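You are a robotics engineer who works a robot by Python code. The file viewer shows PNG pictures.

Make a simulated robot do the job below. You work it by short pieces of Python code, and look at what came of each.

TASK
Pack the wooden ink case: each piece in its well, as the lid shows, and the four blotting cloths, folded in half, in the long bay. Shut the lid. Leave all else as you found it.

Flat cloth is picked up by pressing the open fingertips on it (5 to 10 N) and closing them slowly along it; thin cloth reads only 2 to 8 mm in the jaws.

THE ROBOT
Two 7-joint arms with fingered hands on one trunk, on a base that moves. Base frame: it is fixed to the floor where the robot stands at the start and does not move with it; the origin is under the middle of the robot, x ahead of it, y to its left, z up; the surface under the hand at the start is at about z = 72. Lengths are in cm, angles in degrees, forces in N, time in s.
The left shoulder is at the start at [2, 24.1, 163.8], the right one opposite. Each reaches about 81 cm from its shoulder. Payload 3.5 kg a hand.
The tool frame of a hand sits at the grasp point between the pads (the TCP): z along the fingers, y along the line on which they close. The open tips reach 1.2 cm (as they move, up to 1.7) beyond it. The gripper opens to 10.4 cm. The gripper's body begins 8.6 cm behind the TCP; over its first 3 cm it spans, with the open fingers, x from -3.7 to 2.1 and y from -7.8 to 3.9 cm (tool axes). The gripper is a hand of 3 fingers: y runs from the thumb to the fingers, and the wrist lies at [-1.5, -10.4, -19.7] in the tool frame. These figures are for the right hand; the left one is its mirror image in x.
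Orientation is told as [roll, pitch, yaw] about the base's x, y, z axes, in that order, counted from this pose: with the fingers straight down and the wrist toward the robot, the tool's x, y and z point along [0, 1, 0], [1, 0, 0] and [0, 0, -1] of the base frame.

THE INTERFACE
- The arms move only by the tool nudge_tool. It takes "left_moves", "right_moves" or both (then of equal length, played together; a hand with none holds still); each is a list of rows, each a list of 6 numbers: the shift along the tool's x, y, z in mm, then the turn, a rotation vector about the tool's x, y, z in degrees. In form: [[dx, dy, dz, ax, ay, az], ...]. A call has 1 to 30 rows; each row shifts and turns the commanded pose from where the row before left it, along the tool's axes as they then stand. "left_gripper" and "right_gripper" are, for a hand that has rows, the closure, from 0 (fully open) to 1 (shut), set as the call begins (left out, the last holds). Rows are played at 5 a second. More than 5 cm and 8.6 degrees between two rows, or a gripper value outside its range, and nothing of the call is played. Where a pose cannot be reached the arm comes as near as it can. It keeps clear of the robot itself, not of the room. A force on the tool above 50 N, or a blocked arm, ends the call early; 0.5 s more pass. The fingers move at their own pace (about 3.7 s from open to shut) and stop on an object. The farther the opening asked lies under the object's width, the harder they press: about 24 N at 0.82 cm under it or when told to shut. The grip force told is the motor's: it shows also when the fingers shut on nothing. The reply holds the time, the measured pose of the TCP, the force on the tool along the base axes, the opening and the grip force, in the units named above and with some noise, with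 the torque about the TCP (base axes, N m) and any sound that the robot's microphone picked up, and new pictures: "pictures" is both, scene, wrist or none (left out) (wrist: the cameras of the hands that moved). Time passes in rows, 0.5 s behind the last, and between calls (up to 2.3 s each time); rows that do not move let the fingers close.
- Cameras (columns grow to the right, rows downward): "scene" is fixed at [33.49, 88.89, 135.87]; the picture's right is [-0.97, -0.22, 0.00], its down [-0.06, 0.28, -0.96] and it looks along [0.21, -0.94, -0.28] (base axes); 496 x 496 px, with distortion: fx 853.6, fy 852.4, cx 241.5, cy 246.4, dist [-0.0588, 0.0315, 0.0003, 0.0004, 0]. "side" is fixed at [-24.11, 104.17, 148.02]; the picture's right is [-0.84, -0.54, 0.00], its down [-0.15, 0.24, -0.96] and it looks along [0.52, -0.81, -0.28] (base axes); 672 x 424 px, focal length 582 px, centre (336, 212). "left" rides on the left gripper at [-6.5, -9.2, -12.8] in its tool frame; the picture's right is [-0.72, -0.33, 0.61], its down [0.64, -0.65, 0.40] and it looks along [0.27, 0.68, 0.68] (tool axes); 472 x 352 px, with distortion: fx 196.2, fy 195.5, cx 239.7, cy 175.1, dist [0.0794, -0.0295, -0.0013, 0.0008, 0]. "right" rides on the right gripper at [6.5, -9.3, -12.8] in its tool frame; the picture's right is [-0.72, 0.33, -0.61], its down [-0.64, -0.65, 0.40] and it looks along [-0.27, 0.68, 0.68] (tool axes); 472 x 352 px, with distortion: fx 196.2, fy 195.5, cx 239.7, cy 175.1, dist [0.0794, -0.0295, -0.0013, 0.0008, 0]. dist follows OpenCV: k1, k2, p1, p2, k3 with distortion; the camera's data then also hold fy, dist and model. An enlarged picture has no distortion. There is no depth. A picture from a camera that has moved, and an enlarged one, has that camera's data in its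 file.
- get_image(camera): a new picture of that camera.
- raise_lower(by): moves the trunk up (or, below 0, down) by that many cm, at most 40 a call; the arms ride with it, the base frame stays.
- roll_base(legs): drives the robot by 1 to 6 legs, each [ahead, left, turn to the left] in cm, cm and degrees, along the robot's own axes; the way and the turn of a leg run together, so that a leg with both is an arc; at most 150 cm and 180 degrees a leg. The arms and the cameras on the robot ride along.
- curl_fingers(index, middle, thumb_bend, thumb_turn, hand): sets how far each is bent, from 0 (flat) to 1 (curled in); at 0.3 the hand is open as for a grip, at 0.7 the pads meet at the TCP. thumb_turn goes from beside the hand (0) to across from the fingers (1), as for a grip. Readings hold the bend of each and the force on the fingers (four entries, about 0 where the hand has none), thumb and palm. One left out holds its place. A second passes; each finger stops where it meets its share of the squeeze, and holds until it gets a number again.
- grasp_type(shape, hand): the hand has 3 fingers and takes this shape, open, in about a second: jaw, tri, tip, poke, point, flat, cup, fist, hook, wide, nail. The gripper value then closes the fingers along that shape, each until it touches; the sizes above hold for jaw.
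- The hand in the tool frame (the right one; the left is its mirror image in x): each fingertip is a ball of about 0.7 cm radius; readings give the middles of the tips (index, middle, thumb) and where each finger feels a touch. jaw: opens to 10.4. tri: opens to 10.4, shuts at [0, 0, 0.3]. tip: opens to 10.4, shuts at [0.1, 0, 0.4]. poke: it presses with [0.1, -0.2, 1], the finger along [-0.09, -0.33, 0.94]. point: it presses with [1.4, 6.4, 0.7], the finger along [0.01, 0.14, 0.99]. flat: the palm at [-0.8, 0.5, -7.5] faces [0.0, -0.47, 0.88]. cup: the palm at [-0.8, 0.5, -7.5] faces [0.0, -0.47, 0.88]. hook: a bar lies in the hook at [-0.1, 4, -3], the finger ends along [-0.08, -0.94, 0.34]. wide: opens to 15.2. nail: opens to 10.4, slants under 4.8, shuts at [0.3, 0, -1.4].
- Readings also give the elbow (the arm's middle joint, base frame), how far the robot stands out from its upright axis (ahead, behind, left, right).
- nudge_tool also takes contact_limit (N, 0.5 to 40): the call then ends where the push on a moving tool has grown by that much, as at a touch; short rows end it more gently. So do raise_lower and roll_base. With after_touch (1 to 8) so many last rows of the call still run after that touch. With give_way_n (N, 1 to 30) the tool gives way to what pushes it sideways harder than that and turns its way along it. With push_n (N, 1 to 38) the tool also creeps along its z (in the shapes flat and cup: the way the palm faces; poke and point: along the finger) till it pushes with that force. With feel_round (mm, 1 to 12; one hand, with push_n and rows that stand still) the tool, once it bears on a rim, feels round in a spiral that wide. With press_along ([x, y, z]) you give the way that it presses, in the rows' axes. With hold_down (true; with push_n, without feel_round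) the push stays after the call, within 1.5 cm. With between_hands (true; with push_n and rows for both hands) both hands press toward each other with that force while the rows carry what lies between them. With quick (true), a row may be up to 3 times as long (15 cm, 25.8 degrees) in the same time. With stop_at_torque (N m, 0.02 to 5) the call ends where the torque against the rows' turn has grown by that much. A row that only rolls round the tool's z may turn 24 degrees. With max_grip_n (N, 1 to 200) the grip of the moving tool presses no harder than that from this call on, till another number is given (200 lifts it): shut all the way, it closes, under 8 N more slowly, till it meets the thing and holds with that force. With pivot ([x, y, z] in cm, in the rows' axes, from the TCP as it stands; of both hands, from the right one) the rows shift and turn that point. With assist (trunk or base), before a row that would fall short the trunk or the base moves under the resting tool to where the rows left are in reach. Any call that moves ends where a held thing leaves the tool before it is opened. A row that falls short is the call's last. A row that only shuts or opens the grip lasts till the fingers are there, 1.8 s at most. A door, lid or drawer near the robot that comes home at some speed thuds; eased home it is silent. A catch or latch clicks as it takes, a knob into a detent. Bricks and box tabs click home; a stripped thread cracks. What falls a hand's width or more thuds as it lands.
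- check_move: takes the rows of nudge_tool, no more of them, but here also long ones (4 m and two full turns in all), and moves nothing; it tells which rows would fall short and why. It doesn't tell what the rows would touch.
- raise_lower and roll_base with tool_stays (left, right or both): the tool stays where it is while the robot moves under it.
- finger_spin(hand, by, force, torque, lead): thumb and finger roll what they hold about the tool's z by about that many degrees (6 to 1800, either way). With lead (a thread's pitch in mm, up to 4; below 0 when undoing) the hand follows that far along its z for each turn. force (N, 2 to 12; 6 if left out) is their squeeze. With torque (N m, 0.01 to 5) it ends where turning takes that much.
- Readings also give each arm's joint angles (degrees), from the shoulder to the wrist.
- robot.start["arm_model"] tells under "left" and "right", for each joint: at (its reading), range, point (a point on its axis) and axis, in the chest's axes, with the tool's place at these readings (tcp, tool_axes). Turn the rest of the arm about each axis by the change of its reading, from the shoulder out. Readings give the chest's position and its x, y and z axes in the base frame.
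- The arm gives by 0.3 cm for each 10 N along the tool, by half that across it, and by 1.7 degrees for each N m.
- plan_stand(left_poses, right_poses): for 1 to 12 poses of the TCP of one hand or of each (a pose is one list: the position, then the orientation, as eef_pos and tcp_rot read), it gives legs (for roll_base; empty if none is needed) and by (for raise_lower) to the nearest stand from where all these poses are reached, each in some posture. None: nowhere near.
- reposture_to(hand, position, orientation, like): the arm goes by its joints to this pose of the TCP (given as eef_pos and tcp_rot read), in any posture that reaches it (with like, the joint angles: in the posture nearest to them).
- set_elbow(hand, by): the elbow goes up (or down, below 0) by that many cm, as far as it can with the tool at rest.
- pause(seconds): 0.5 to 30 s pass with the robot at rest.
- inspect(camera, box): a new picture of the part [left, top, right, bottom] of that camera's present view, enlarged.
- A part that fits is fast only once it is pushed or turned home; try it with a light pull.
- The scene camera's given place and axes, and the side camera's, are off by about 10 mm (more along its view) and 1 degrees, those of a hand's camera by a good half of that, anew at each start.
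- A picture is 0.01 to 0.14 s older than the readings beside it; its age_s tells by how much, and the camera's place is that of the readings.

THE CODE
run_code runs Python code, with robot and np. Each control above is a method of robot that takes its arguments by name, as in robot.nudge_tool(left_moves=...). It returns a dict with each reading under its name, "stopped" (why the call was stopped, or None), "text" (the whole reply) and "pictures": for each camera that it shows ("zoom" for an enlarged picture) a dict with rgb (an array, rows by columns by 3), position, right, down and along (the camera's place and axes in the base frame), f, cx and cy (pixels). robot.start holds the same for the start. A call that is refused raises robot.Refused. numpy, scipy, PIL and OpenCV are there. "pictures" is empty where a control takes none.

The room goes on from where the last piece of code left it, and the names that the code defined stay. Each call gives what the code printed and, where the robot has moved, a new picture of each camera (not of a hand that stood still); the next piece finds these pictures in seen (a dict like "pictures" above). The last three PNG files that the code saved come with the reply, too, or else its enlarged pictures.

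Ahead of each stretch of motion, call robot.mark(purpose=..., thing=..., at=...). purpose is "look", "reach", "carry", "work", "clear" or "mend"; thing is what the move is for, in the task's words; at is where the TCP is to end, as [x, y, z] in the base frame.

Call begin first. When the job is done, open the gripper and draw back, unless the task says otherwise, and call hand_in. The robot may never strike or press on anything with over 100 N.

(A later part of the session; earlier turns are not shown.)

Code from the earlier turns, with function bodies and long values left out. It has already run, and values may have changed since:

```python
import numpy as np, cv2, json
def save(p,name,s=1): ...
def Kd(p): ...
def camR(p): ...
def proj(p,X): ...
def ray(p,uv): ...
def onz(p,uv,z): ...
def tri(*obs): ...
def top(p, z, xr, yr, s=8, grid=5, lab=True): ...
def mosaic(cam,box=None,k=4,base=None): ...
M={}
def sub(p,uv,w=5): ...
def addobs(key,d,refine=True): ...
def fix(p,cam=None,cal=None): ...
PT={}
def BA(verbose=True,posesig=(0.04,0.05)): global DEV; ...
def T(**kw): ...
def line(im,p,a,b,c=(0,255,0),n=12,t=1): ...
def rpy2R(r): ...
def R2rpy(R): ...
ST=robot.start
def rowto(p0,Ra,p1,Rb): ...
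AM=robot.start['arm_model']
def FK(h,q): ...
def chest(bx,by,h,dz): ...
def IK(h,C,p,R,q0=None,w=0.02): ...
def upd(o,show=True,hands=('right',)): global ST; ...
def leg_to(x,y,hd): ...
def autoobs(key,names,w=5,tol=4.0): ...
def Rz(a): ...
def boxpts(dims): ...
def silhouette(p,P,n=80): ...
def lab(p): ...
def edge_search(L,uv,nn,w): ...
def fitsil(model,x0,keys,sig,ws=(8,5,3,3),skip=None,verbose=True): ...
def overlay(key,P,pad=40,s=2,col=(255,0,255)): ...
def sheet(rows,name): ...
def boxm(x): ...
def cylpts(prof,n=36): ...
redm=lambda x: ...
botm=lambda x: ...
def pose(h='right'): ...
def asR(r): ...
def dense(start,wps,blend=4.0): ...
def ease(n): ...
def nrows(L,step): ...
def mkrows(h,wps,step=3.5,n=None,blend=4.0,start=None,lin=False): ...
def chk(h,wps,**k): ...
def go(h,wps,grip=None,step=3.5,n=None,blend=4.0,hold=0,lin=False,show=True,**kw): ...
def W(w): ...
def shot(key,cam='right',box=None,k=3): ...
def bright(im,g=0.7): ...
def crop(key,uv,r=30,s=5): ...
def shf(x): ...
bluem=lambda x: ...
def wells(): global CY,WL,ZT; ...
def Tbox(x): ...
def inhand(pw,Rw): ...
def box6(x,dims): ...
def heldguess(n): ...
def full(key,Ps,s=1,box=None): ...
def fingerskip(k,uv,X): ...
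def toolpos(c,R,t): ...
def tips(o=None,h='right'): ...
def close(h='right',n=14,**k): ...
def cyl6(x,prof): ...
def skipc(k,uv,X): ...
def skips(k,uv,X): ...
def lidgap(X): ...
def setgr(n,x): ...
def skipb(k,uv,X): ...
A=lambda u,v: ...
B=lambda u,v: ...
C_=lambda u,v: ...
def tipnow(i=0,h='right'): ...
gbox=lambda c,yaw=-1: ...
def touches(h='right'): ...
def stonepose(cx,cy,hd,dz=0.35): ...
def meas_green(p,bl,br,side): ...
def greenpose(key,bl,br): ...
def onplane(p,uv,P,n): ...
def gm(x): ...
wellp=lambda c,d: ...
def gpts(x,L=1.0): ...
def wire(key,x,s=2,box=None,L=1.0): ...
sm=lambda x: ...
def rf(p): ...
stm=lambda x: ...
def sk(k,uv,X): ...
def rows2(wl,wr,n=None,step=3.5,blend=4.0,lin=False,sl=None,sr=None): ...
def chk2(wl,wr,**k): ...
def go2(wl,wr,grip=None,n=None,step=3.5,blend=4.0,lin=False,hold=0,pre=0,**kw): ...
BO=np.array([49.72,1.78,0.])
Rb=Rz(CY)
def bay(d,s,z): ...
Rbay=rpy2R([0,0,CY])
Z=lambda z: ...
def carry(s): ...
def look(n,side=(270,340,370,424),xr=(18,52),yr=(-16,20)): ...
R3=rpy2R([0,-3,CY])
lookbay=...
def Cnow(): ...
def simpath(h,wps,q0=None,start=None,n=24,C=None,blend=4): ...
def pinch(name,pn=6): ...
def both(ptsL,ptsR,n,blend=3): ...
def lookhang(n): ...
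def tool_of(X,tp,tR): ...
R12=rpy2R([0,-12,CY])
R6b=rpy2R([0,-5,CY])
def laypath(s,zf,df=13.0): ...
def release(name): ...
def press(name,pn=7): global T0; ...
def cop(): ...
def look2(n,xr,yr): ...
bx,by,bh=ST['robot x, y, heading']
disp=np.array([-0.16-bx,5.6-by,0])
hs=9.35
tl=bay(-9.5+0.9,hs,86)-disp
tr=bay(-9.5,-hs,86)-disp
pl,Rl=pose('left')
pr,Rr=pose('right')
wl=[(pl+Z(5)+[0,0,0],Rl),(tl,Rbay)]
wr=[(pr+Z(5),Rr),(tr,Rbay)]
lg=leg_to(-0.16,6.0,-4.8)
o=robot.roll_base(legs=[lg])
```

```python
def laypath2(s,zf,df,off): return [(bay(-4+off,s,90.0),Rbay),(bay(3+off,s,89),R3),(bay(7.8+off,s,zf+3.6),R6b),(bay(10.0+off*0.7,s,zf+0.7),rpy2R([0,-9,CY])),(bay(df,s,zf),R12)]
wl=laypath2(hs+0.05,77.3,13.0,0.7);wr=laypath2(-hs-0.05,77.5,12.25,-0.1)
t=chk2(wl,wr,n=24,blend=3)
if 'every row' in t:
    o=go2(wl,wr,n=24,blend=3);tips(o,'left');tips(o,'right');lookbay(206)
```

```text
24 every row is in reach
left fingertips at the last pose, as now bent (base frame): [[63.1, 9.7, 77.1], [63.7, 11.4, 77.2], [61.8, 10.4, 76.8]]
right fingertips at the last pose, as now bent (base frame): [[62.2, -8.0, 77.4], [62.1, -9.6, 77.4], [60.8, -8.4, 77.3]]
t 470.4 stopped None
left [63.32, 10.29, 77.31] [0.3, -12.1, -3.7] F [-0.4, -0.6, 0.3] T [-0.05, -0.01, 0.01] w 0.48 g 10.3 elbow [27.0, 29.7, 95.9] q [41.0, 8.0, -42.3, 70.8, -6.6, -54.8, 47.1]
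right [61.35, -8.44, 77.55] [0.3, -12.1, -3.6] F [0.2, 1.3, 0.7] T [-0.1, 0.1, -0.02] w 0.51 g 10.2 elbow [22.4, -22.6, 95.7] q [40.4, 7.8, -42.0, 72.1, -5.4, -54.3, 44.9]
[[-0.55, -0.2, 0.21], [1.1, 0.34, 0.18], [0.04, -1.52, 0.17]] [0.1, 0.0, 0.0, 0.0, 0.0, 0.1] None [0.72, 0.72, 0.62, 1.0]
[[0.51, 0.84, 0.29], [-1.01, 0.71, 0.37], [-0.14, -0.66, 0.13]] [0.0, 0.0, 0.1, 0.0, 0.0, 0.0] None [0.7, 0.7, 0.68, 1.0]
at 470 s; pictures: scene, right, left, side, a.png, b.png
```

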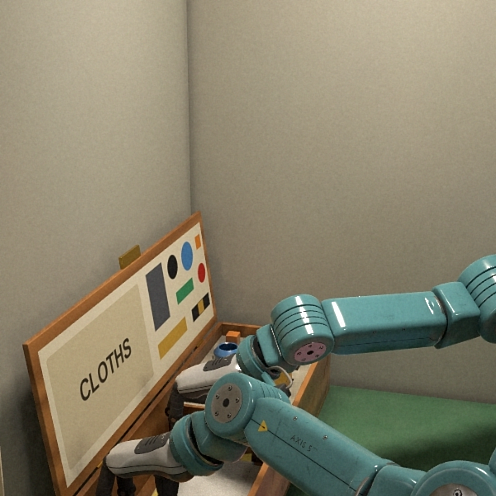

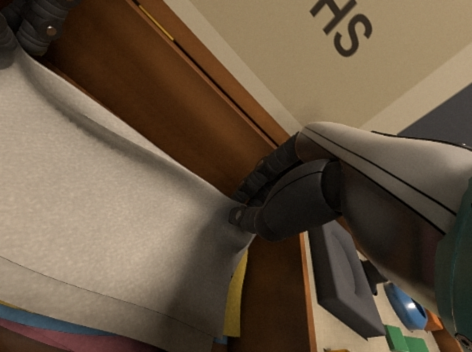

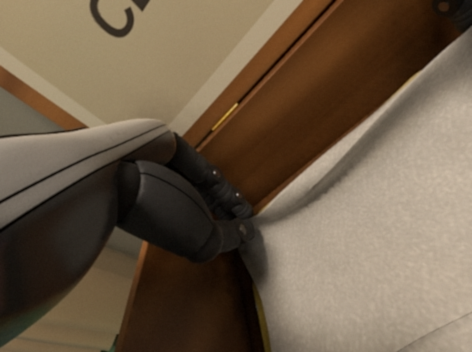

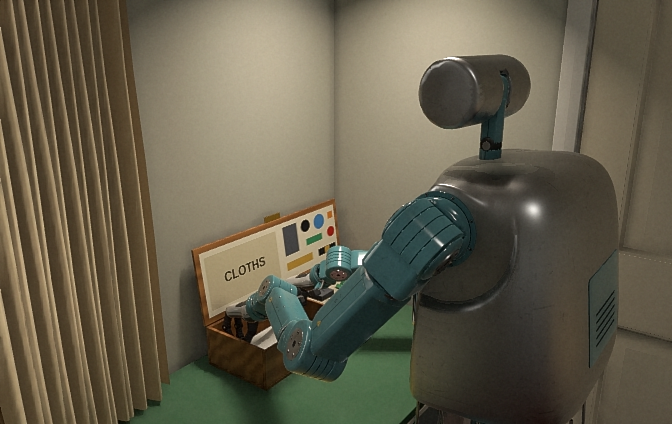

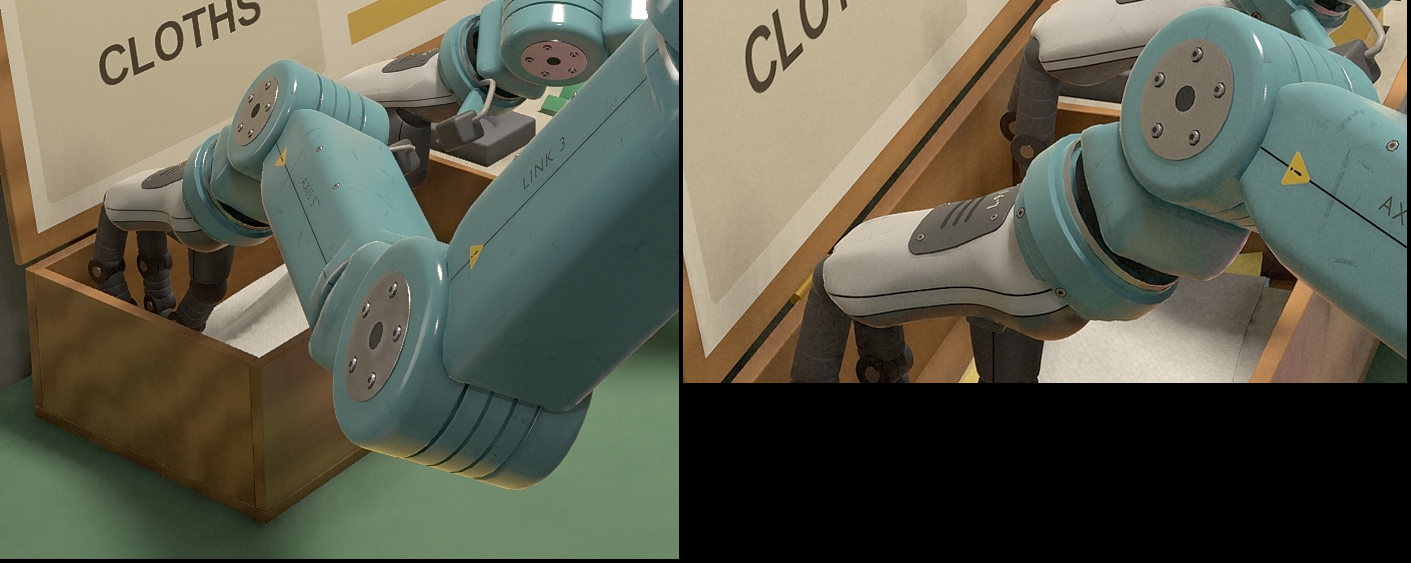

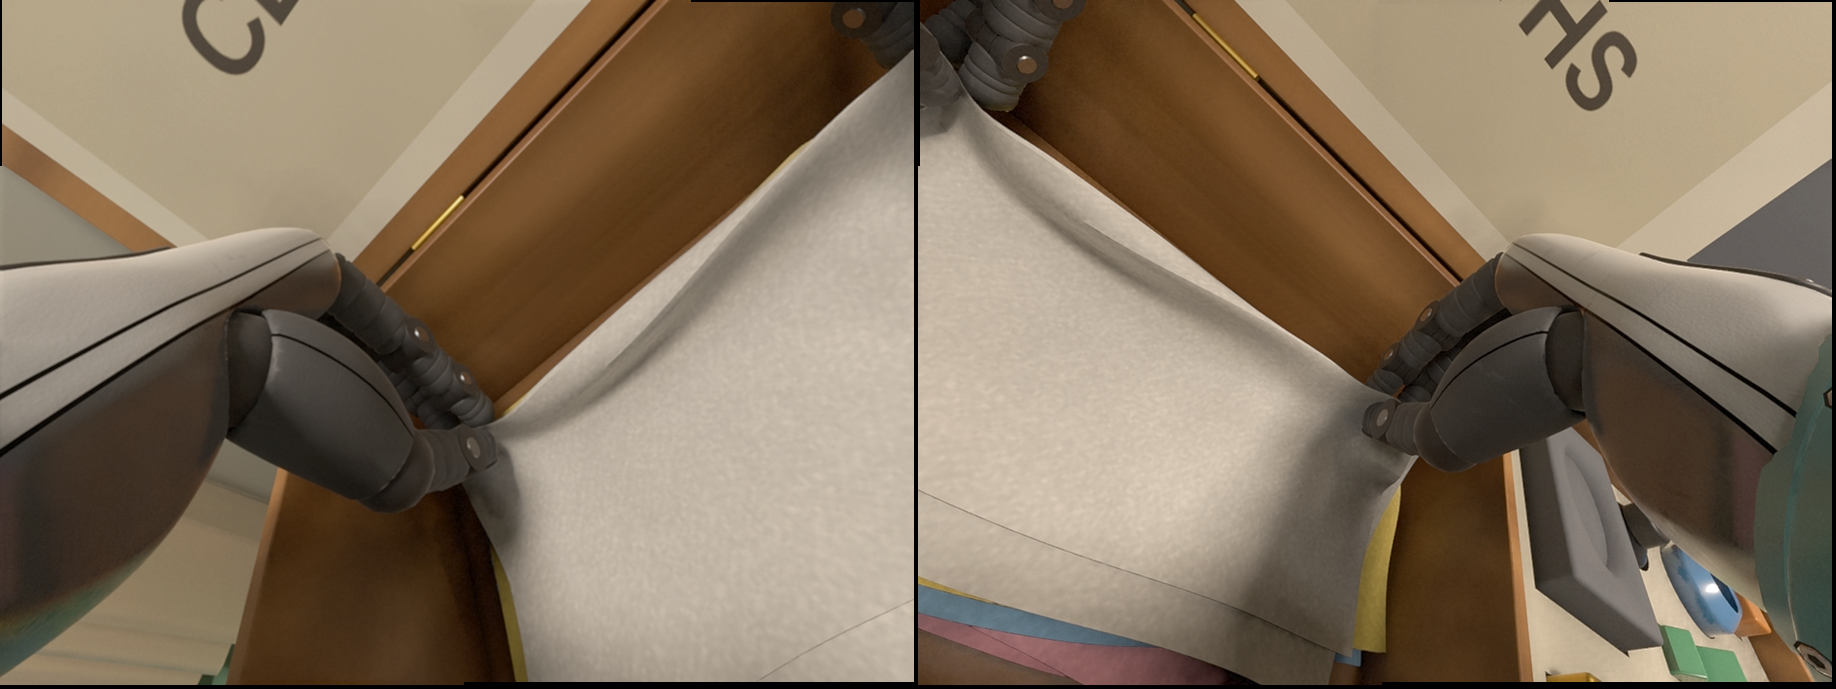

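```python
shot('tabS','scene',[100,230,170,290],6);shot('tabD','side',[250,200,300,240],6)
shot('endS','scene',[0,320,110,496],4);shot('endD','side',[170,235,250,345],6)
sheet([[bright(M['tabS']['rgb']),bright(M['tabD']['rgb'])]],'a.png');sheet([[bright(M['endS']['rgb']),bright(M['endD']['rgb'])]],'b.png')
print(PT.keys() if hasattr(PT,'keys') else PT)
for k in PT: print(k,np.round(PT[k],2))
print(WL)
print([k for k in M])
```

```text
dict_keys(['A1', 'A2', 'A3', 'A4', 'B1', 'B2', 'B3', 'B4', 'C1', 'C2', 'C3', 'C4', 'D1', 'D2', 'D3', 'D4', 'E1', 'E2', 'E3', 'E4', 'G1', 'G2', 'G3', 'G4', 'L1', 'L2', 'L3', 'L4', 'P1', 'P2', 'P3', 'P4', 'blueFL', 'blueFR', 'pinkFL', 'pinkFR', 'yelFR', 'whiFL', 'whiFR', 'yelFL'])
A1 [ 64.98 -14.96  79.92]
A2 [ 64.62 -20.82  79.92]
A3 [ 55.36 -20.24  79.92]
A4 [ 55.73 -14.38  79.92]
B1 [ 53.4  -14.24  79.92]
B2 [ 52.7  -25.5   79.92]
B3 [ 50.23 -25.34  79.92]
B4 [ 50.93 -14.08  79.92]
C1 [ 57.81 -23.84  79.92]
C2 [ 57.37 -31.09  79.92]
C3 [ 55.29 -30.96  79.92]
C4 [ 55.75 -23.71  79.92]
D1 [ 52.42 -28.41  79.92]
D2 [ 51.9  -36.67  79.92]
D3 [ 49.64 -36.51  79.92]
D4 [ 50.15 -28.26  79.92]
E1 [ 63.21 -35.18  79.92]
E2 [ 63.08 -37.46  79.92]
E3 [ 60.8  -37.28  79.92]
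E4 [ 60.95 -35.04  79.92]
G1 [ 67.81 -15.1   88.08]
G2 [ 67.1  -26.43  88.09]
G3 [ 66.79 -26.41  85.89]
G4 [ 67.49 -15.08  85.89]
L1 [ 69.24 -15.19  98.21]
L2 [ 68.87 -21.09  98.21]
L3 [ 67.72 -21.03  90.08]
L4 [ 68.08 -15.12  90.08]
P1 [71.21 13.9  99.46]
P2 [ 67.95 -38.58  99.45]
P3 [ 65.71 -38.49  83.59]
P4 [68.97 14.03 83.61]
blueFL [ 45.65 -13.67  72.2 ]
blueFR [ 43.68 -38.56  72.11]
pinkFL [47.31 13.3  72.15]
pinkFR [ 45.36 -11.59  72.12]
yelFR [47.04 15.37 72.15]
whiFL [50.64 67.19 72.16]
whiFR [48.69 42.31 72.15]
yelFL [48.99 40.25 72.14]
{'stone': array([ 60.17, -17.6 ,  79.92]), 'gold': array([ 51.82, -19.79,  79.92]), 'green': array([ 56.55, -27.4 ,  79.92]), 'stick': array([ 51.03, -32.46,  79.92]), 'seal': array([ 62.01, -36.24,  79.92]), 'bottle': array([ 62.27, -24.43,  79.92]), 'blue': array([ 61.59, -30.7 ,  79.92]), 'red': array([ 56.39, -35.39,  79.92])}
['scene0', 'side0', 'right0', 'left0', 'left0b', 'right1', 'left1', 'gl', 'gr', 'right2', 'left2', 'right3', 'right4', 'scene4', 'side4', 'scene5', 'right6', 'right7', 'scene7', 'right8', 'right9', 'right10', 'scene10', 'side10', 'right11', 'right12', 'scene12', 'side12', 'right13', 'scene13', 'right14', 'right15', 'gr2', 'right16', 'scene16', 'left3', 'right17', 'right18', 'side18', 'right19', 'right20', 'side20', 'left20', 'side21', 'left21', 'right21', 'right22', 'side22', 'right23', 'right24', 'right25', 'scene25', 'right26', 'right27', 'right28', 'right29', 'right30', 'right31', 'right32', 'scene32', 'right33', 'scene33', 'scene34', 'right34', 'right35', 'right36', 'left36', 'scene36', 'right37', 'left37', 'right38', 'left38', 'side38', 'right39', 'left39', 'right40', 'left40', 'r40z', 'l40z', 's40z', 'c40z', 'r41z', 'l41z', 'c41z', 's41z', 'right41', 'left41', 's42z', 'right42', 'left42', 'side42',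 'scene42', 's43z', 'right43', 'left43', 's44z', 'right44', 'left44', 's45z', 'right45', 'left45', 's46z', 'right46', 'left46', 's47z', 'right47', 'left47', 's48z', 'right48', 'left48', 's49z', 'right49', 'left49', 'scene49', 'r49z', 'c49z', 's50z', 'right50', 'left50', 'scene50', 's51z', 'right51', 'left51', 'scene51', 'right52', 'scene52', 'right53', 'left53', 'side53', 'scene53', 'right54', 'side54', 's55z', 'right55', 'left55', 's56z', 'right56', 'left56', 'r56z', 'l56z', 'c56z', 'l56y', 's57z', 'right57', 'left57', 'r57z', 'l57z', 'c57z', 'r58z', 'l58z', 'r59z', 'l59z', 's60z', 'right60', 'left60', 'scene60', 's61z', 'right61', 'left61', 'scene61', 's62z', 'right62', 'left62', 'scene62', 'right63', 'left63', 's64z', 'right64', 'left64', 'right65', 'left65', 'rz65', 'lz65', 'right66', 'left66', 'rz66', 'lz66', 'right67', 'left67', 'rz67', 'lz67', 'r68z', 'l68z', 'right69', 'left69', 'rz69', 'lz69', 'right70', 'left70', 's71z', 'right71', 'left71', 'scene71', 's72z', 'right72', 'left72', 'scene72', 's73z', 'right73', 'left73', 'scene73', 'right74', 'left74', 'rz74', 'lz74', 'right200', 'left200', 'rz200', 'lz200', 'right201', 'left201', 'rz201', 'lz201', 'right202', 'left202', 'rz202', 'lz202', 'right203', 'left203', 'rz203', 'lz203', 's204z', 'right204', 'left204', 'scene204', 's205z', 'right205', 'left205', 'scene205', 's206z', 'right206', 'left206', 'scene206', 'tabS', 'tabD', 'endS', 'endD']
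at 470 s; pictures: a.png, b.png
```

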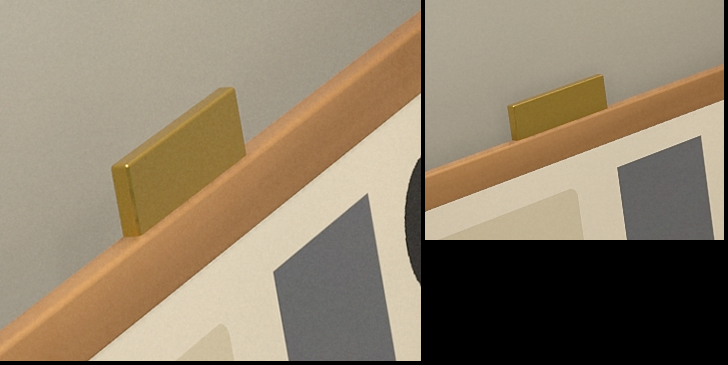

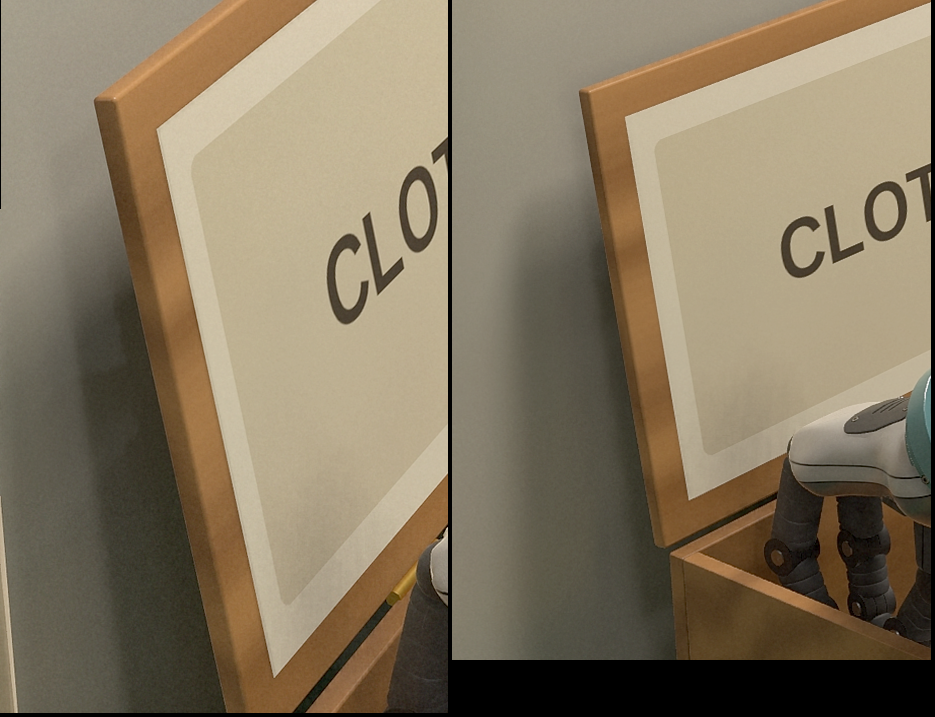

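```python
ex=Rb[:,0];ey=Rb[:,1]
def cf(X): 
    d=np.asarray(X)-BO;return np.round([d@ex,d@ey,np.asarray(X)[2]],2)
P1,P2,P3,P4=[PT[k] for k in('P1','P2','P3','P4')]
nl=np.cross(P2-P1,P4-P1);nl/=np.linalg.norm(nl);print(nl,BO)
for k in('P1','P2','P3','P4'):print(k,cf(PT[k]))
pts={'tab top left inner':((128,166),(514-425,107)),'tab top right inner':((235,89),(604-425,76)),'tab bot left inner':((138,235),(518-425,139)),'tab bot right inner':((246,154),(608-425,109))}
for k,(a,b) in pts.items():
    X,r=T(tabS=a,tabD=b);print(k,cf(X),r,cf(onplane(fix(M['tabS']),a,P1,nl)),cf(onplane(fix(M['tabD']),b,P1,nl)))
pts={'lid top left inner':((115,99),(590-452,93)),'lid top left outer':((95,100),(580-452,90)),'P1':((157,129),(626-452,117)),'P4':((274,676),(689-452,499))}
for k,(a,b) in pts.items():
    X,r=T(endS=a,endD=b);print(k,cf(X),r,cf(onplane(fix(M['endS']),a,P1,nl)),cf(onplane(fix(M['endD']),b,P1,nl)))
shot('cS','scene',[150,120,230,260],5);shot('cD','side',[305,130,365,240],6);shot('wD','side',[140,335,240,410],6)
sheet([[bright(M['cS']['rgb']),bright(M['cD']['rgb']),bright(M['wD']['rgb'])]],'a.png')
sheet([[bright(top(fix(M[k]),72.05,(55,80),(10,74),s=12)) for k in ('right204','left204','left205')]],'b.png')
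```

```text
[ 0.99 -0.06 -0.14] [49.72  1.78  0.  ]
P1 [20.69 13.44 99.46]
P2 [ 20.71 -39.15  99.45]
P3 [ 18.47 -39.2   83.59]
P4 [18.45 13.43 83.61]
tab top left inner [ 21.34  -9.98 102.4 ] [0.02 0.02] [ 21.14  -9.53 102.57] [ 21.13  -9.75 102.48]
tab top right inner [ 21.37 -15.96 102.35] [0.02 0.02] [ 21.14 -15.41 102.55] [ 21.12 -15.69 102.44]
tab bot left inner [ 21.2  -10.01 100.9 ] [0.02 0.02] [ 20.93  -9.41 101.09] [ 20.92  -9.72 101.05]
tab bot right inner [ 21.15 -15.93 100.84] [0.03 0.03] [ 20.93 -15.39 101.05] [ 20.91 -15.66 100.93]
lid top left inner [ 21.01  14.76 100.79] [0.02 0.02] [ 20.9   14.94 100.9 ] [ 20.89  14.87 100.83]
lid top left outer [ 21.56  14.8  100.76] [0.02 0.02] [ 20.94  15.8  101.23] [ 20.92  15.31 101.08]
P1 [20.72 13.34 99.4 ] [0. 0.] [20.69 13.39 99.43] [20.69 13.36 99.42]
P4 [18.45 13.41 83.65] [0. 0.] [18.46 13.39 83.64] [18.46 13.4  83.64]
at 470 s; pictures: a.png
```

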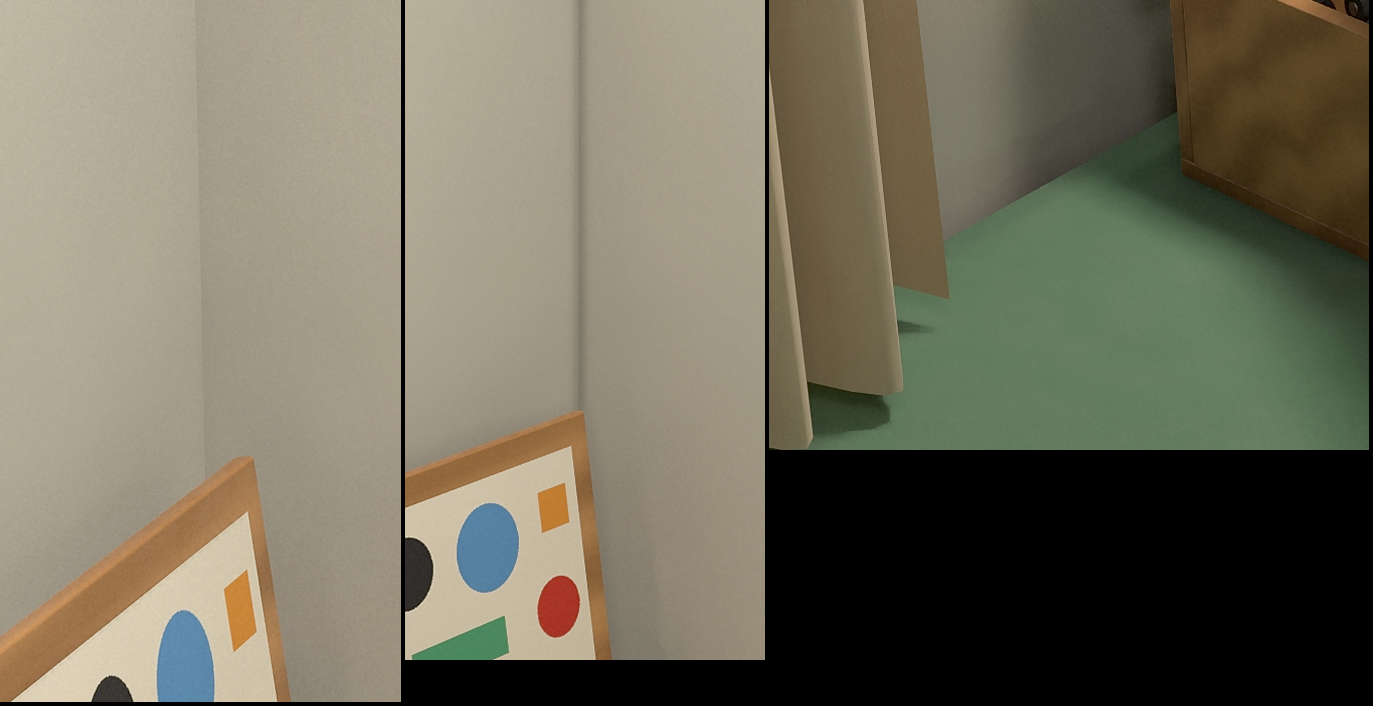

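```python
for uv in [(947-769,240),(1176-769,112),(1060-769,177)]:
    print('wall foot',cf(onz(fix(M['wD']),uv,72.05)))
print('case back-left foot',cf(onz(fix(M['wD']),(1183-769,175),72.05)))
# room corner: intersect the two vertical planes
def vplane(k,a,b):
    p=fix(M[k]);n=np.cross(ray(p,a),ray(p,b));return n/np.linalg.norm(n),p['position']
n1,p1=vplane('cS',(196,10),(205.5,470));n2,p2=vplane('cD',(581-405,10),(579-405,400))
for zz in(101,110):
    A=np.array([n1[:2],n2[:2]]);b=np.array([n1@p1-n1[2]*zz,n2@p2-n2[2]*zz]);xy=np.linalg.solve(A,b);print('corner',xy,cf([*xy,zz]))
sheet([[bright(top(fix(M[k]),72.05,(55,80),(10,74),s=12))] for k in ('right204','left204','left205')],'b.png')
```

```text
wall foot [21.85 23.63 72.05]
wall foot [21.9  11.77 72.05]
wall foot [21.86 17.98 72.05]
case back-left foot [17.98 14.93 72.05]
corner [ 70.77 -43.8 ] [ 23.84 -44.18 101.  ]
corner [ 70.79 -43.9 ] [ 23.88 -44.28 110.  ]
at 470 s; pictures: b.png
```

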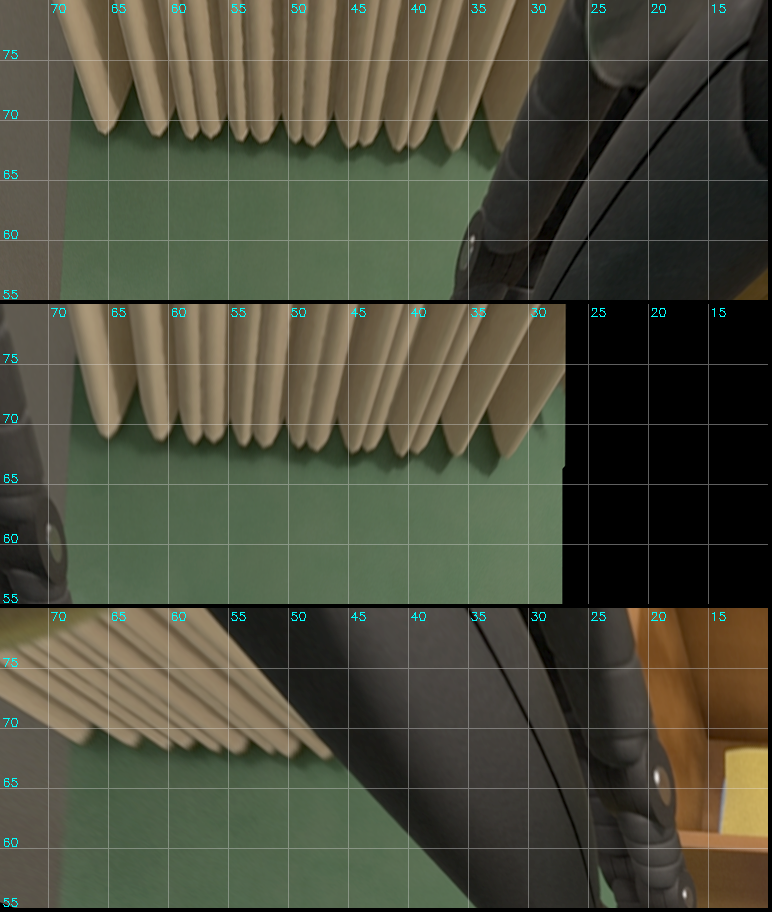

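```python
o=release('white blotting cloth');lookbay(207)
sheet([[bright(top(fix(M[k]),75.3,(46,70),(-16,20),s=20)) for k in ('left207','right207')]],'c.png')
```

```text
t 473.8 stopped None
left [59.31, 10.63, 86.48] [-0.4, -2.9, -3.6] F [-0.1, 0.2, -0.3] T [-0.04, -0.01, 0.0] w 1.56 g 0.1 elbow [29.2, 32.3, 98.0] q [46.5, 13.2, -42.4, 90.5, 8.9, -81.1, 42.9]
right [57.37, -8.2, 86.38] [-0.2, -2.9, -3.5] F [0.3, 0.0, -0.1] T [-0.05, 0.04, 0.0] w 1.5 g 0.1 elbow [24.4, -25.1, 97.8] q [46.2, 12.2, -42.7, 90.6, 8.6, -81.0, 41.1]
[[-0.54, 1.54, 0.37], [1.05, 1.44, 0.34], [0.01, -1.64, 0.27]] [0.0, 0.0, 0.0, 0.1, 0.0, 0.0] None [0.63, 0.64, 0.64, 1.0]
[[0.62, 1.52, 0.44], [-1.14, 1.43, 0.35], [0.0, -1.64, 0.33]] [0.0, 0.0, 0.0, 0.0, 0.1, 0.0] None [0.64, 0.63, 0.64, 1.0]
at 474 s; pictures: scene, right, left, side, a.png, b.png, c.png
```

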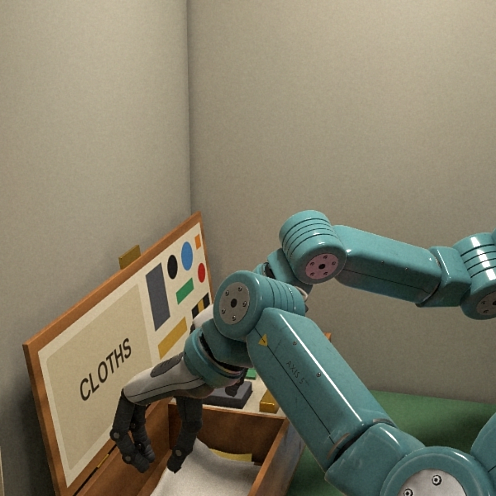

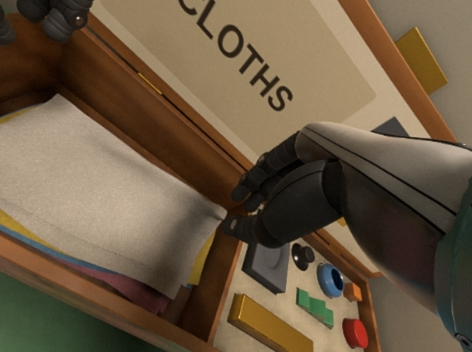

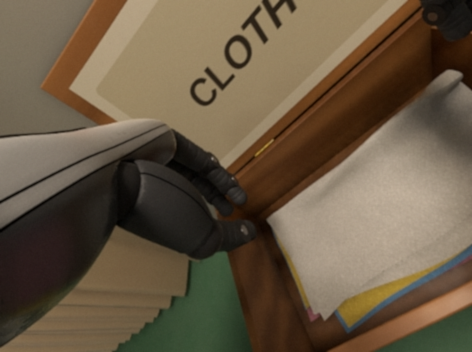

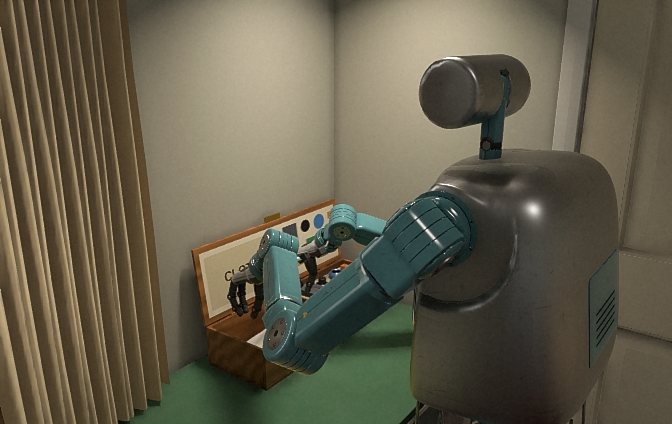

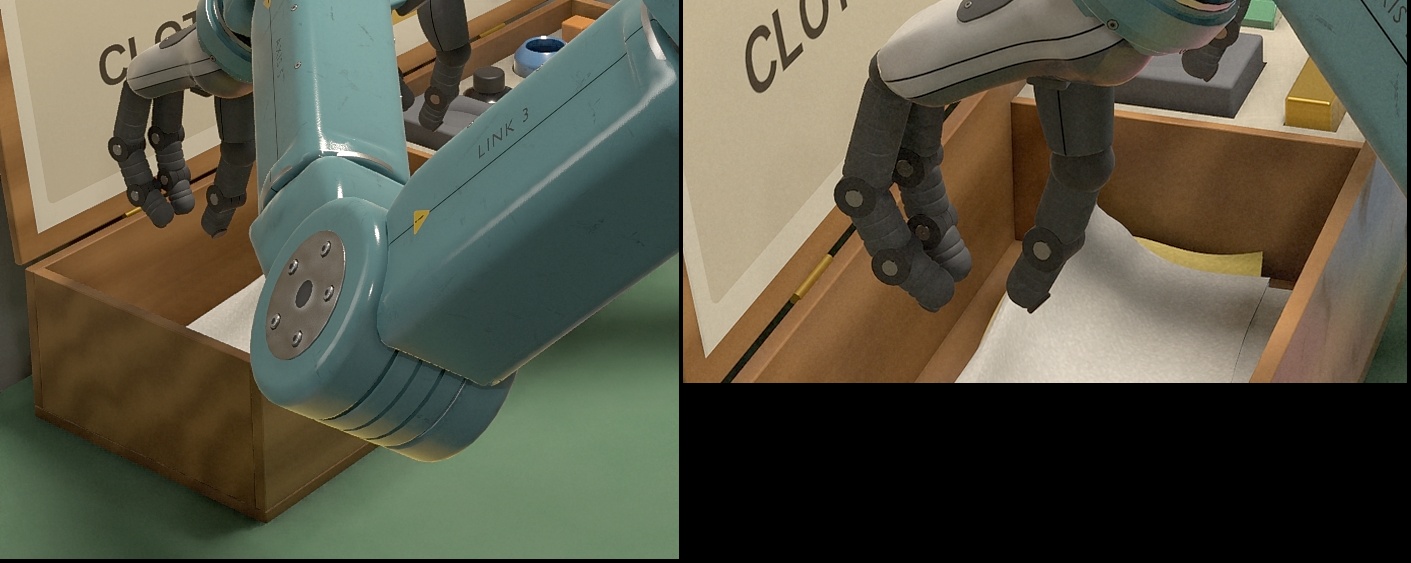

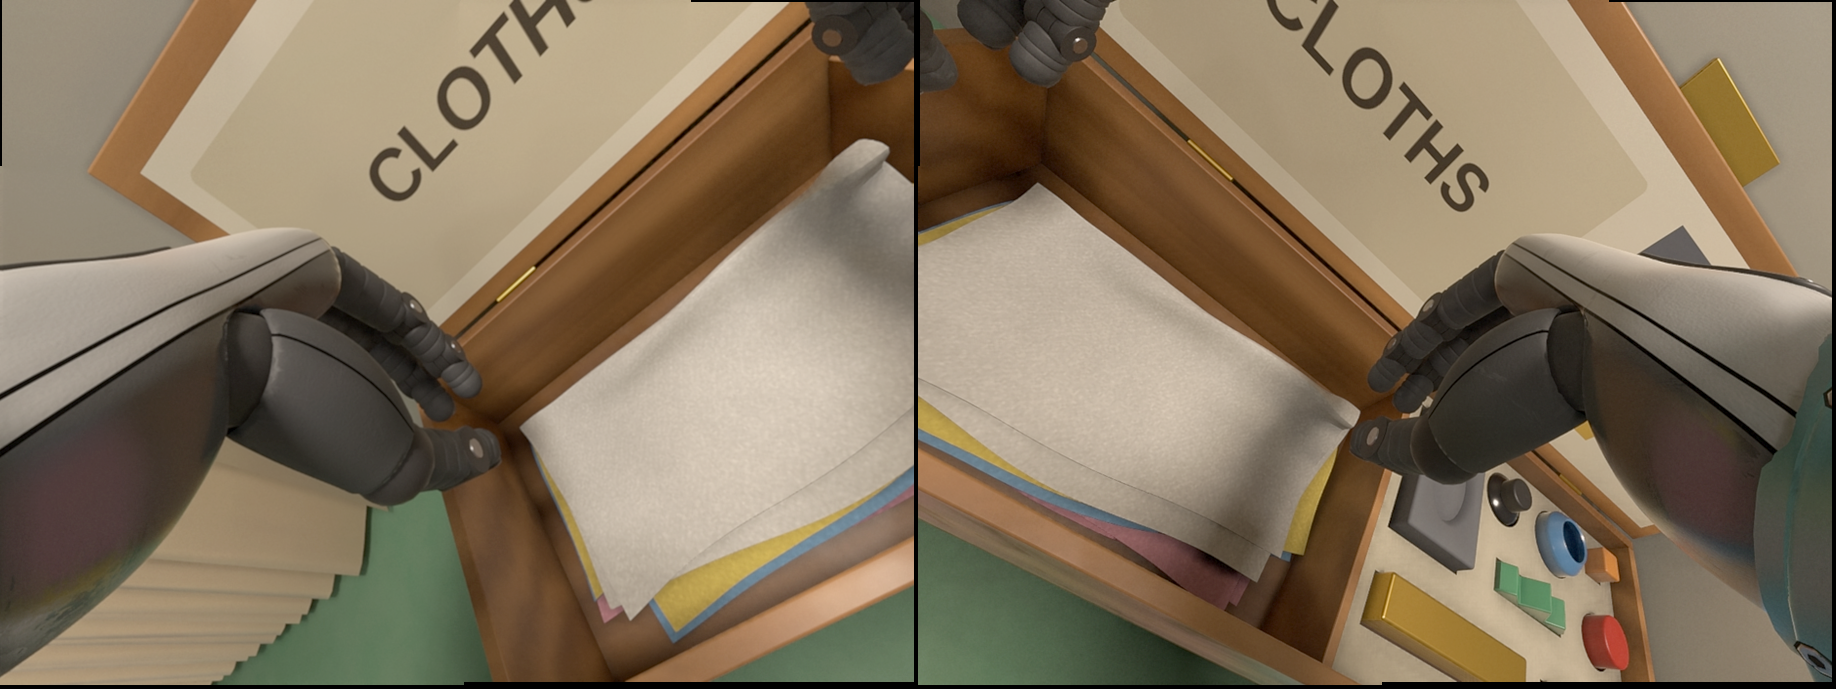

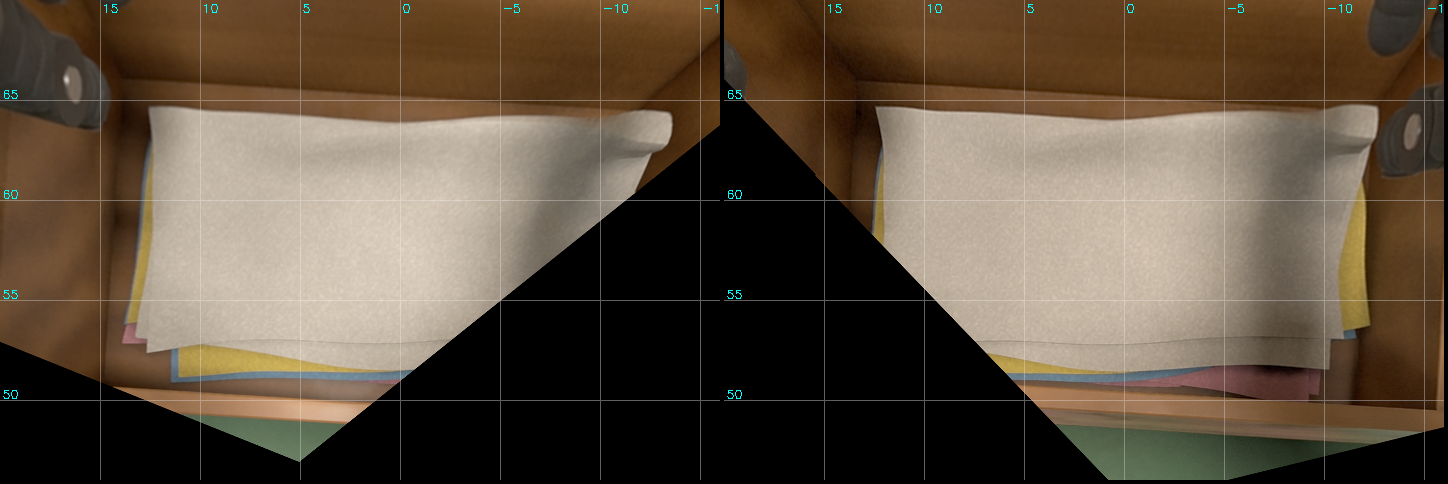

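```python
X,r=T(left207=(884,148),right207=(1359-920,413));print('white far right corner',cf(X),r)
X,r=T(left207=(521,427),right207=(1039-920,184));print('white far left corner',cf(X),r)
pl,Rl=pose('left')
def tl_(X): return np.round(Rl.T@(np.asarray(X)-pl),2)
for k,a,b in [('mid PIP',(855-683,199),(117,150)),('mid DIP',(890-683,268),(135,194)),('thumb IP',(1042-683,251),(219,199)),('idx PIP',(904-683,168),(155,137))]:
    X,r=T(scene207=a,s207z=b);print(k,tl_(X),r)
for k,a in [('idx DIP',None)]:
    X,r=T(scene207=(922-683,232),s207z=(162,180));print(k,tl_(X),r)
# tab as seen by the right hand camera
nl_=nl
for k,uv in [('tab TL',(1719-920,60)),('tab TR',(1779-920,163)),('tab BL',(1681-920,86)),('tab BR',(1745-920,186))]:
    print(k,cf(onplane(fix(M['right207']),uv,P1+nl*0.22,nl)))
X,r=T(right207=(1719-920,60),tabS=(128,166),tabD=(514-425,107));print(cf(X),r)
X,r=T(right207=(1779-920,163),tabS=(235,89),tabD=(604-425,76));print(cf(X),r)
print('hinge',cf(T(left207=(534,269),right207=(1232-920,179))[0]),cf(T(left207=(498,300),right207=(1189-920,142))[0]))
```

```text
white far right corner [ 11.67 -11.1   79.74] [0.39 0.39]
white far left corner [14.41 11.71 74.91] [0.01 0.01]
mid PIP [ 2.21  4.25 -3.21] [0.01 0.01]
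mid DIP [ 2.12  2.94 -0.7 ] [0.05 0.05]
thumb IP [ 0.39 -2.16 -1.45] [0.05 0.05]
idx PIP [ 0.1   3.27 -3.53] [0.04 0.04]
idx DIP [ 0.36  2.45 -1.16] [0.02 0.02]
tab TL [ 21.34  -9.96 102.43]
tab TR [ 21.34 -15.74 102.41]
tab BL [ 21.14  -9.79 101.  ]
tab BR [ 21.14 -15.81 101.02]
[ 21.32  -9.95 102.41] [0.01 0.02 0.02]
[ 21.25 -15.74 102.42] [0.04 0.03 0.06]
hinge [18.05  3.65 82.15] [17.99  6.57 82.2 ]
at 474 s; pictures: none, as the robot has not moved
```

```python
shot('wc_r','right',[170,175,250,255],6);shot('wc_l','left',[392,45,472,125],6);shot('wc_s','scene',[170,420,250,490],6)
sheet([[bright(M[k]['rgb']) for k in('wc_l','wc_r','wc_s')]],'a.png')
```

```text
at 474 s; pictures: a.png
```

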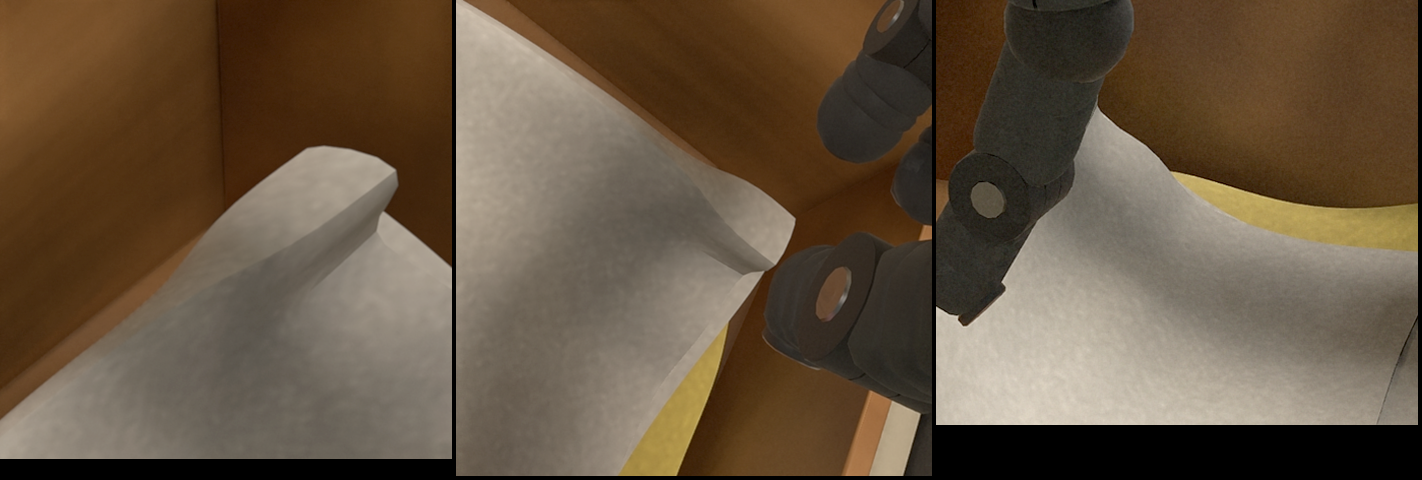

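```python
for a,b in [((397,172),(775-456,264)),((379,231),(750-456,276)),((308,149),(795-456,218))]:
    X,r=T(wc_l=a,wc_r=b);print(cf(X),r)
for uv in [(1099-936,107),(1168-936,170)]:
    for s_ in(-11,-12,-13): print(uv,cf(onplane(fix(M['wc_s']),uv,bay(0,s_,0),ey)))
```

```text
[ 12.2  -12.13  78.14] [0.07 0.07]
[ 12.68 -12.44  76.39] [0.11 0.11]
[ 13.58 -12.15  78.12] [0.06 0.06]
(163, 107) [ 11.98 -11.    77.37]
(163, 107) [ 12.33 -12.    76.76]
(163, 107) [ 12.68 -13.    76.16]
(232, 170) [ 10.38 -11.    76.03]
(232, 170) [ 10.71 -12.    75.41]
(232, 170) [ 11.04 -13.    74.79]
at 474 s; pictures: none, as the robot has not moved
```

```python
DH,ZH=18.2,82.1;STAB=-12.6
def lid2w(r,t,ph):
    a=np.radians(ph);return DH-r*np.cos(a)+t*np.sin(a),ZH+r*np.sin(a)+t*np.cos(a)
def w2lid(d,z_,ph):
    a=np.radians(ph);u=np.array([d-DH,z_-ZH]);return u@[-np.cos(a),np.sin(a)],u@[np.sin(a),np.cos(a)]
def tcp_from(dz,th,yz):
    a=np.radians(th);f=yz[0]*np.cos(a)+yz[1]*np.sin(a);u=yz[0]*np.sin(a)-yz[1]*np.cos(a)
    return (bay(dz[0]-f,STAB,dz[1]-u),rpy2R([0,-th,CY]))
FY=lambda w:(w/2+0.7,0.38);TY=lambda w:(-w/2-0.82,0.3)
pre=tcp_from((22.3,104.4),46,FY(3.6));hook=tcp_from((22.72,101.75),46,FY(3.6))
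print(pre[0],hook[0])
pat=[(bay(8.8,-10.8,80.0),rpy2R([0,-10,CY])),(bay(12.2,-10.8,76.15),R12)]
up=[(bay(11.6,-10.8,80.5),R12),(bay(10.5,-11.5,90),rpy2R([0,-25,CY])),(bay(15,STAB,102.5),rpy2R([0,-44,CY])),pre]
arc=[tcp_from(lid2w(r_,-0.5,ph),th,TY(2.0)) for ph,r_,th in [(85,17.2,45),(70,17.9,45),(55,18.6,46),(40,19.3,48),(25,19.8,50),(10,20.1,52),(0,20.1,52)]]
out=[(arc[-1][0]-4*ex,arc[-1][1]),(bay(-8,STAB+1,90),rpy2R([0,-40,CY]))]
res=simpath('right',pat+up+[hook]+arc+out,n=40,blend=1)
for p,q,e,el in res: print(cf(p),np.round(q),round(e,2),np.round(el,1))
print(AM['right']['range'])
```

```text
[ 69.19 -12.06 102.87] [ 69.6  -12.09 100.22]
[ 8.44 -9.94 84.18] [ 43.  13. -44.  90.   6. -75.  43.] 0.0 [ 23.2 -25.6  96.9]
[  8.63 -10.39  81.98] [ 41.  14. -44.  88.   3. -70.  44.] 0.0 [ 22.  -25.9  96.1]
[  9.04 -10.77  79.86] [ 39.  14. -45.  86.  -1. -64.  46.] 0.0 [ 21.2 -25.9  95.5]
[ 10.44 -10.8   78.14] [ 40.  13. -45.  79.  -2. -59.  47.] 0.0 [ 21.7 -25.2  95.7]
[ 11.86 -10.8   76.61] [ 41.  11. -46.  72.  -4. -53.  48.] 0.01 [ 22.3 -24.3  95.9]
[ 11.95 -10.8   77.98] [ 41.  12. -45.  75.  -3. -55.  47.] 0.0 [ 22.5 -24.6  96.1]
[ 11.64 -10.81  80.22] [ 42.  13. -45.  80.  -1. -60.  46.] 0.0 [ 22.6 -25.2  96.3]
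[ 11.37 -10.94  82.45] [ 41.  14. -44.  85.  -3. -62.  47.] 0.0 [ 22.1 -25.9  96.2]
[ 11.12 -11.11  84.68] [ 40.  16. -44.  90.  -5. -63.  47.] 0.0 [ 21.6 -26.6  96. ]
[ 10.86 -11.27  86.92] [ 39.  17. -44.  95.  -6. -65.  48.] 0.0 [ 21.2 -27.2  96. ]
[ 10.6  -11.44  89.15] [ 39.  18. -43.  99.  -8. -66.  48.] 0.0 [ 20.9 -27.8  96. ]
[ 10.97 -11.62  91.31] [ 39.  18. -43. 102. -10. -66.  48.] 0.0 [ 21.1 -28.1  96.1]
[ 11.73 -11.8   93.42] [ 40.  19. -42. 103. -11. -65.  49.] 0.0 [ 21.4 -28.2  96.5]
[ 12.49 -11.99  95.54] [ 41.  19. -42. 104. -12. -64.  49.] 0.0 [ 21.8 -28.4  96.8]
[ 13.25 -12.17  97.65] [ 42.  19. -41. 104. -14. -63.  49.] 0.0 [ 22.2 -28.5  97.2]
[ 14.02 -12.36  99.77] [ 44.  19. -41. 104. -15. -62.  49.] 0.0 [ 22.7 -28.6  97.6]
[ 14.8  -12.54 101.85] [ 45.  19. -40. 104. -16. -60.  50.] 0.0 [ 23.1 -28.6  98. ]
[ 16.59 -12.6  102.61] [ 47.  18. -40. 100. -17. -57.  50.] 0.0 [ 24.  -28.2  98.6]
[ 18.84 -12.6  102.77] [ 49.  17. -40.  94. -17. -54.  51.] 0.0 [ 25.1 -27.5  99.3]
[ 20.41 -12.6  102.06] [ 50.  15. -40.  89. -19. -50.  52.] 0.0 [ 25.6 -26.9  99.6]
[ 20.23 -12.6  100.38] [ 48.  15. -40.  88. -21. -48.  54.] 0.0 [ 25.  -26.8  98.9]
[ 18.11 -12.6  100.57] [ 46.  17. -40.  95. -20. -52.  53.] 0.0 [ 24.  -27.5  98.2]
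[ 15.87 -12.6  100.55] [ 43.  18. -40. 101. -20. -55.  52.] 0.0 [ 22.7 -28.2  97.5]
[ 13.63 -12.6  100.34] [ 40.  20. -41. 106. -21. -58.  52.] 0.0 [ 21.4 -28.8  96.7]
[ 11.46 -12.6   99.79] [ 37.  21. -41. 111. -24. -59.  53.] 0.0 [ 19.8 -29.3  95.8]
[  9.35 -12.6   99.01] [ 33.  22. -41. 115. -26. -60.  54.] 0.0 [ 18.1 -29.7  95. ]
[  7.36 -12.6   97.99] [ 29.  23. -42. 118. -30. -60.  56.] 0.0 [ 16.3 -30.   94.2]
[  5.52 -12.6   96.69] [ 25.  24. -43. 120. -35. -59.  58.] 0.01 [ 14.2 -30.3  93.5]
[  3.8  -12.6   95.26] [ 21.  25. -43. 121. -40. -57.  61.] 0.01 [ 12.2 -30.4  92.9]
[  2.42 -12.6   93.48] [ 17.  25. -44. 120. -46. -55.  65.] 0.01 [ 10.3 -30.5  92.4]
[  1.1  -12.6   91.66] [ 14.  26. -45. 119. -52. -53.  70.] 0.01 [  8.6 -30.5  92.1]
[  0.25 -12.6   89.59] [ 11.  26. -45. 117. -59. -51.  76.] 0.01 [  7.2 -30.4  91.9]
[ -0.52 -12.6   87.47] [  9.  26. -46. 113. -66. -50.  82.] 0.01 [  6.2 -30.3  91.8]
[ -0.89 -12.6   85.26] [  8.  25. -47. 109. -71. -49.  88.] 0.01 [  5.8 -30.1  91.7]
[ -1.37 -12.6   83.38] [  7.  25. -48. 106. -75. -49.  93.] 0.01 [  5.5 -29.9  91.6]
[ -3.47 -12.6   83.22] [  4.  26. -49. 108. -77. -50.  94.] 0.0 [  4.  -30.3  91.7]
[ -5.29 -12.5   83.88] [  2.  27. -49. 113. -76. -52.  91.] 0.01 [  2.7 -30.7  92. ]
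[ -6.2  -12.2   85.91] [  2.  28. -49. 120. -66. -55.  80.] 0.02 [  2.7 -31.2  92.2]
[ -7.1  -11.9   87.96] [  3.  29. -50. 127. -57. -59.  71.] 0.02 [  3.  -31.4  92.3]
[ -8.  -11.6  90. ] [  4.  28. -50. 133. -50. -65.  62.] 0.01 [  3.7 -31.2  92.1]
[[-66.0, 170.0], [-23.0, 147.0], [-147.0, 147.0], [2.0, 144.0], [-164.0, 164.0], [-115.0, 115.0], [-172.0, 172.0]]
at 474 s; pictures: none, as the robot has not moved
```

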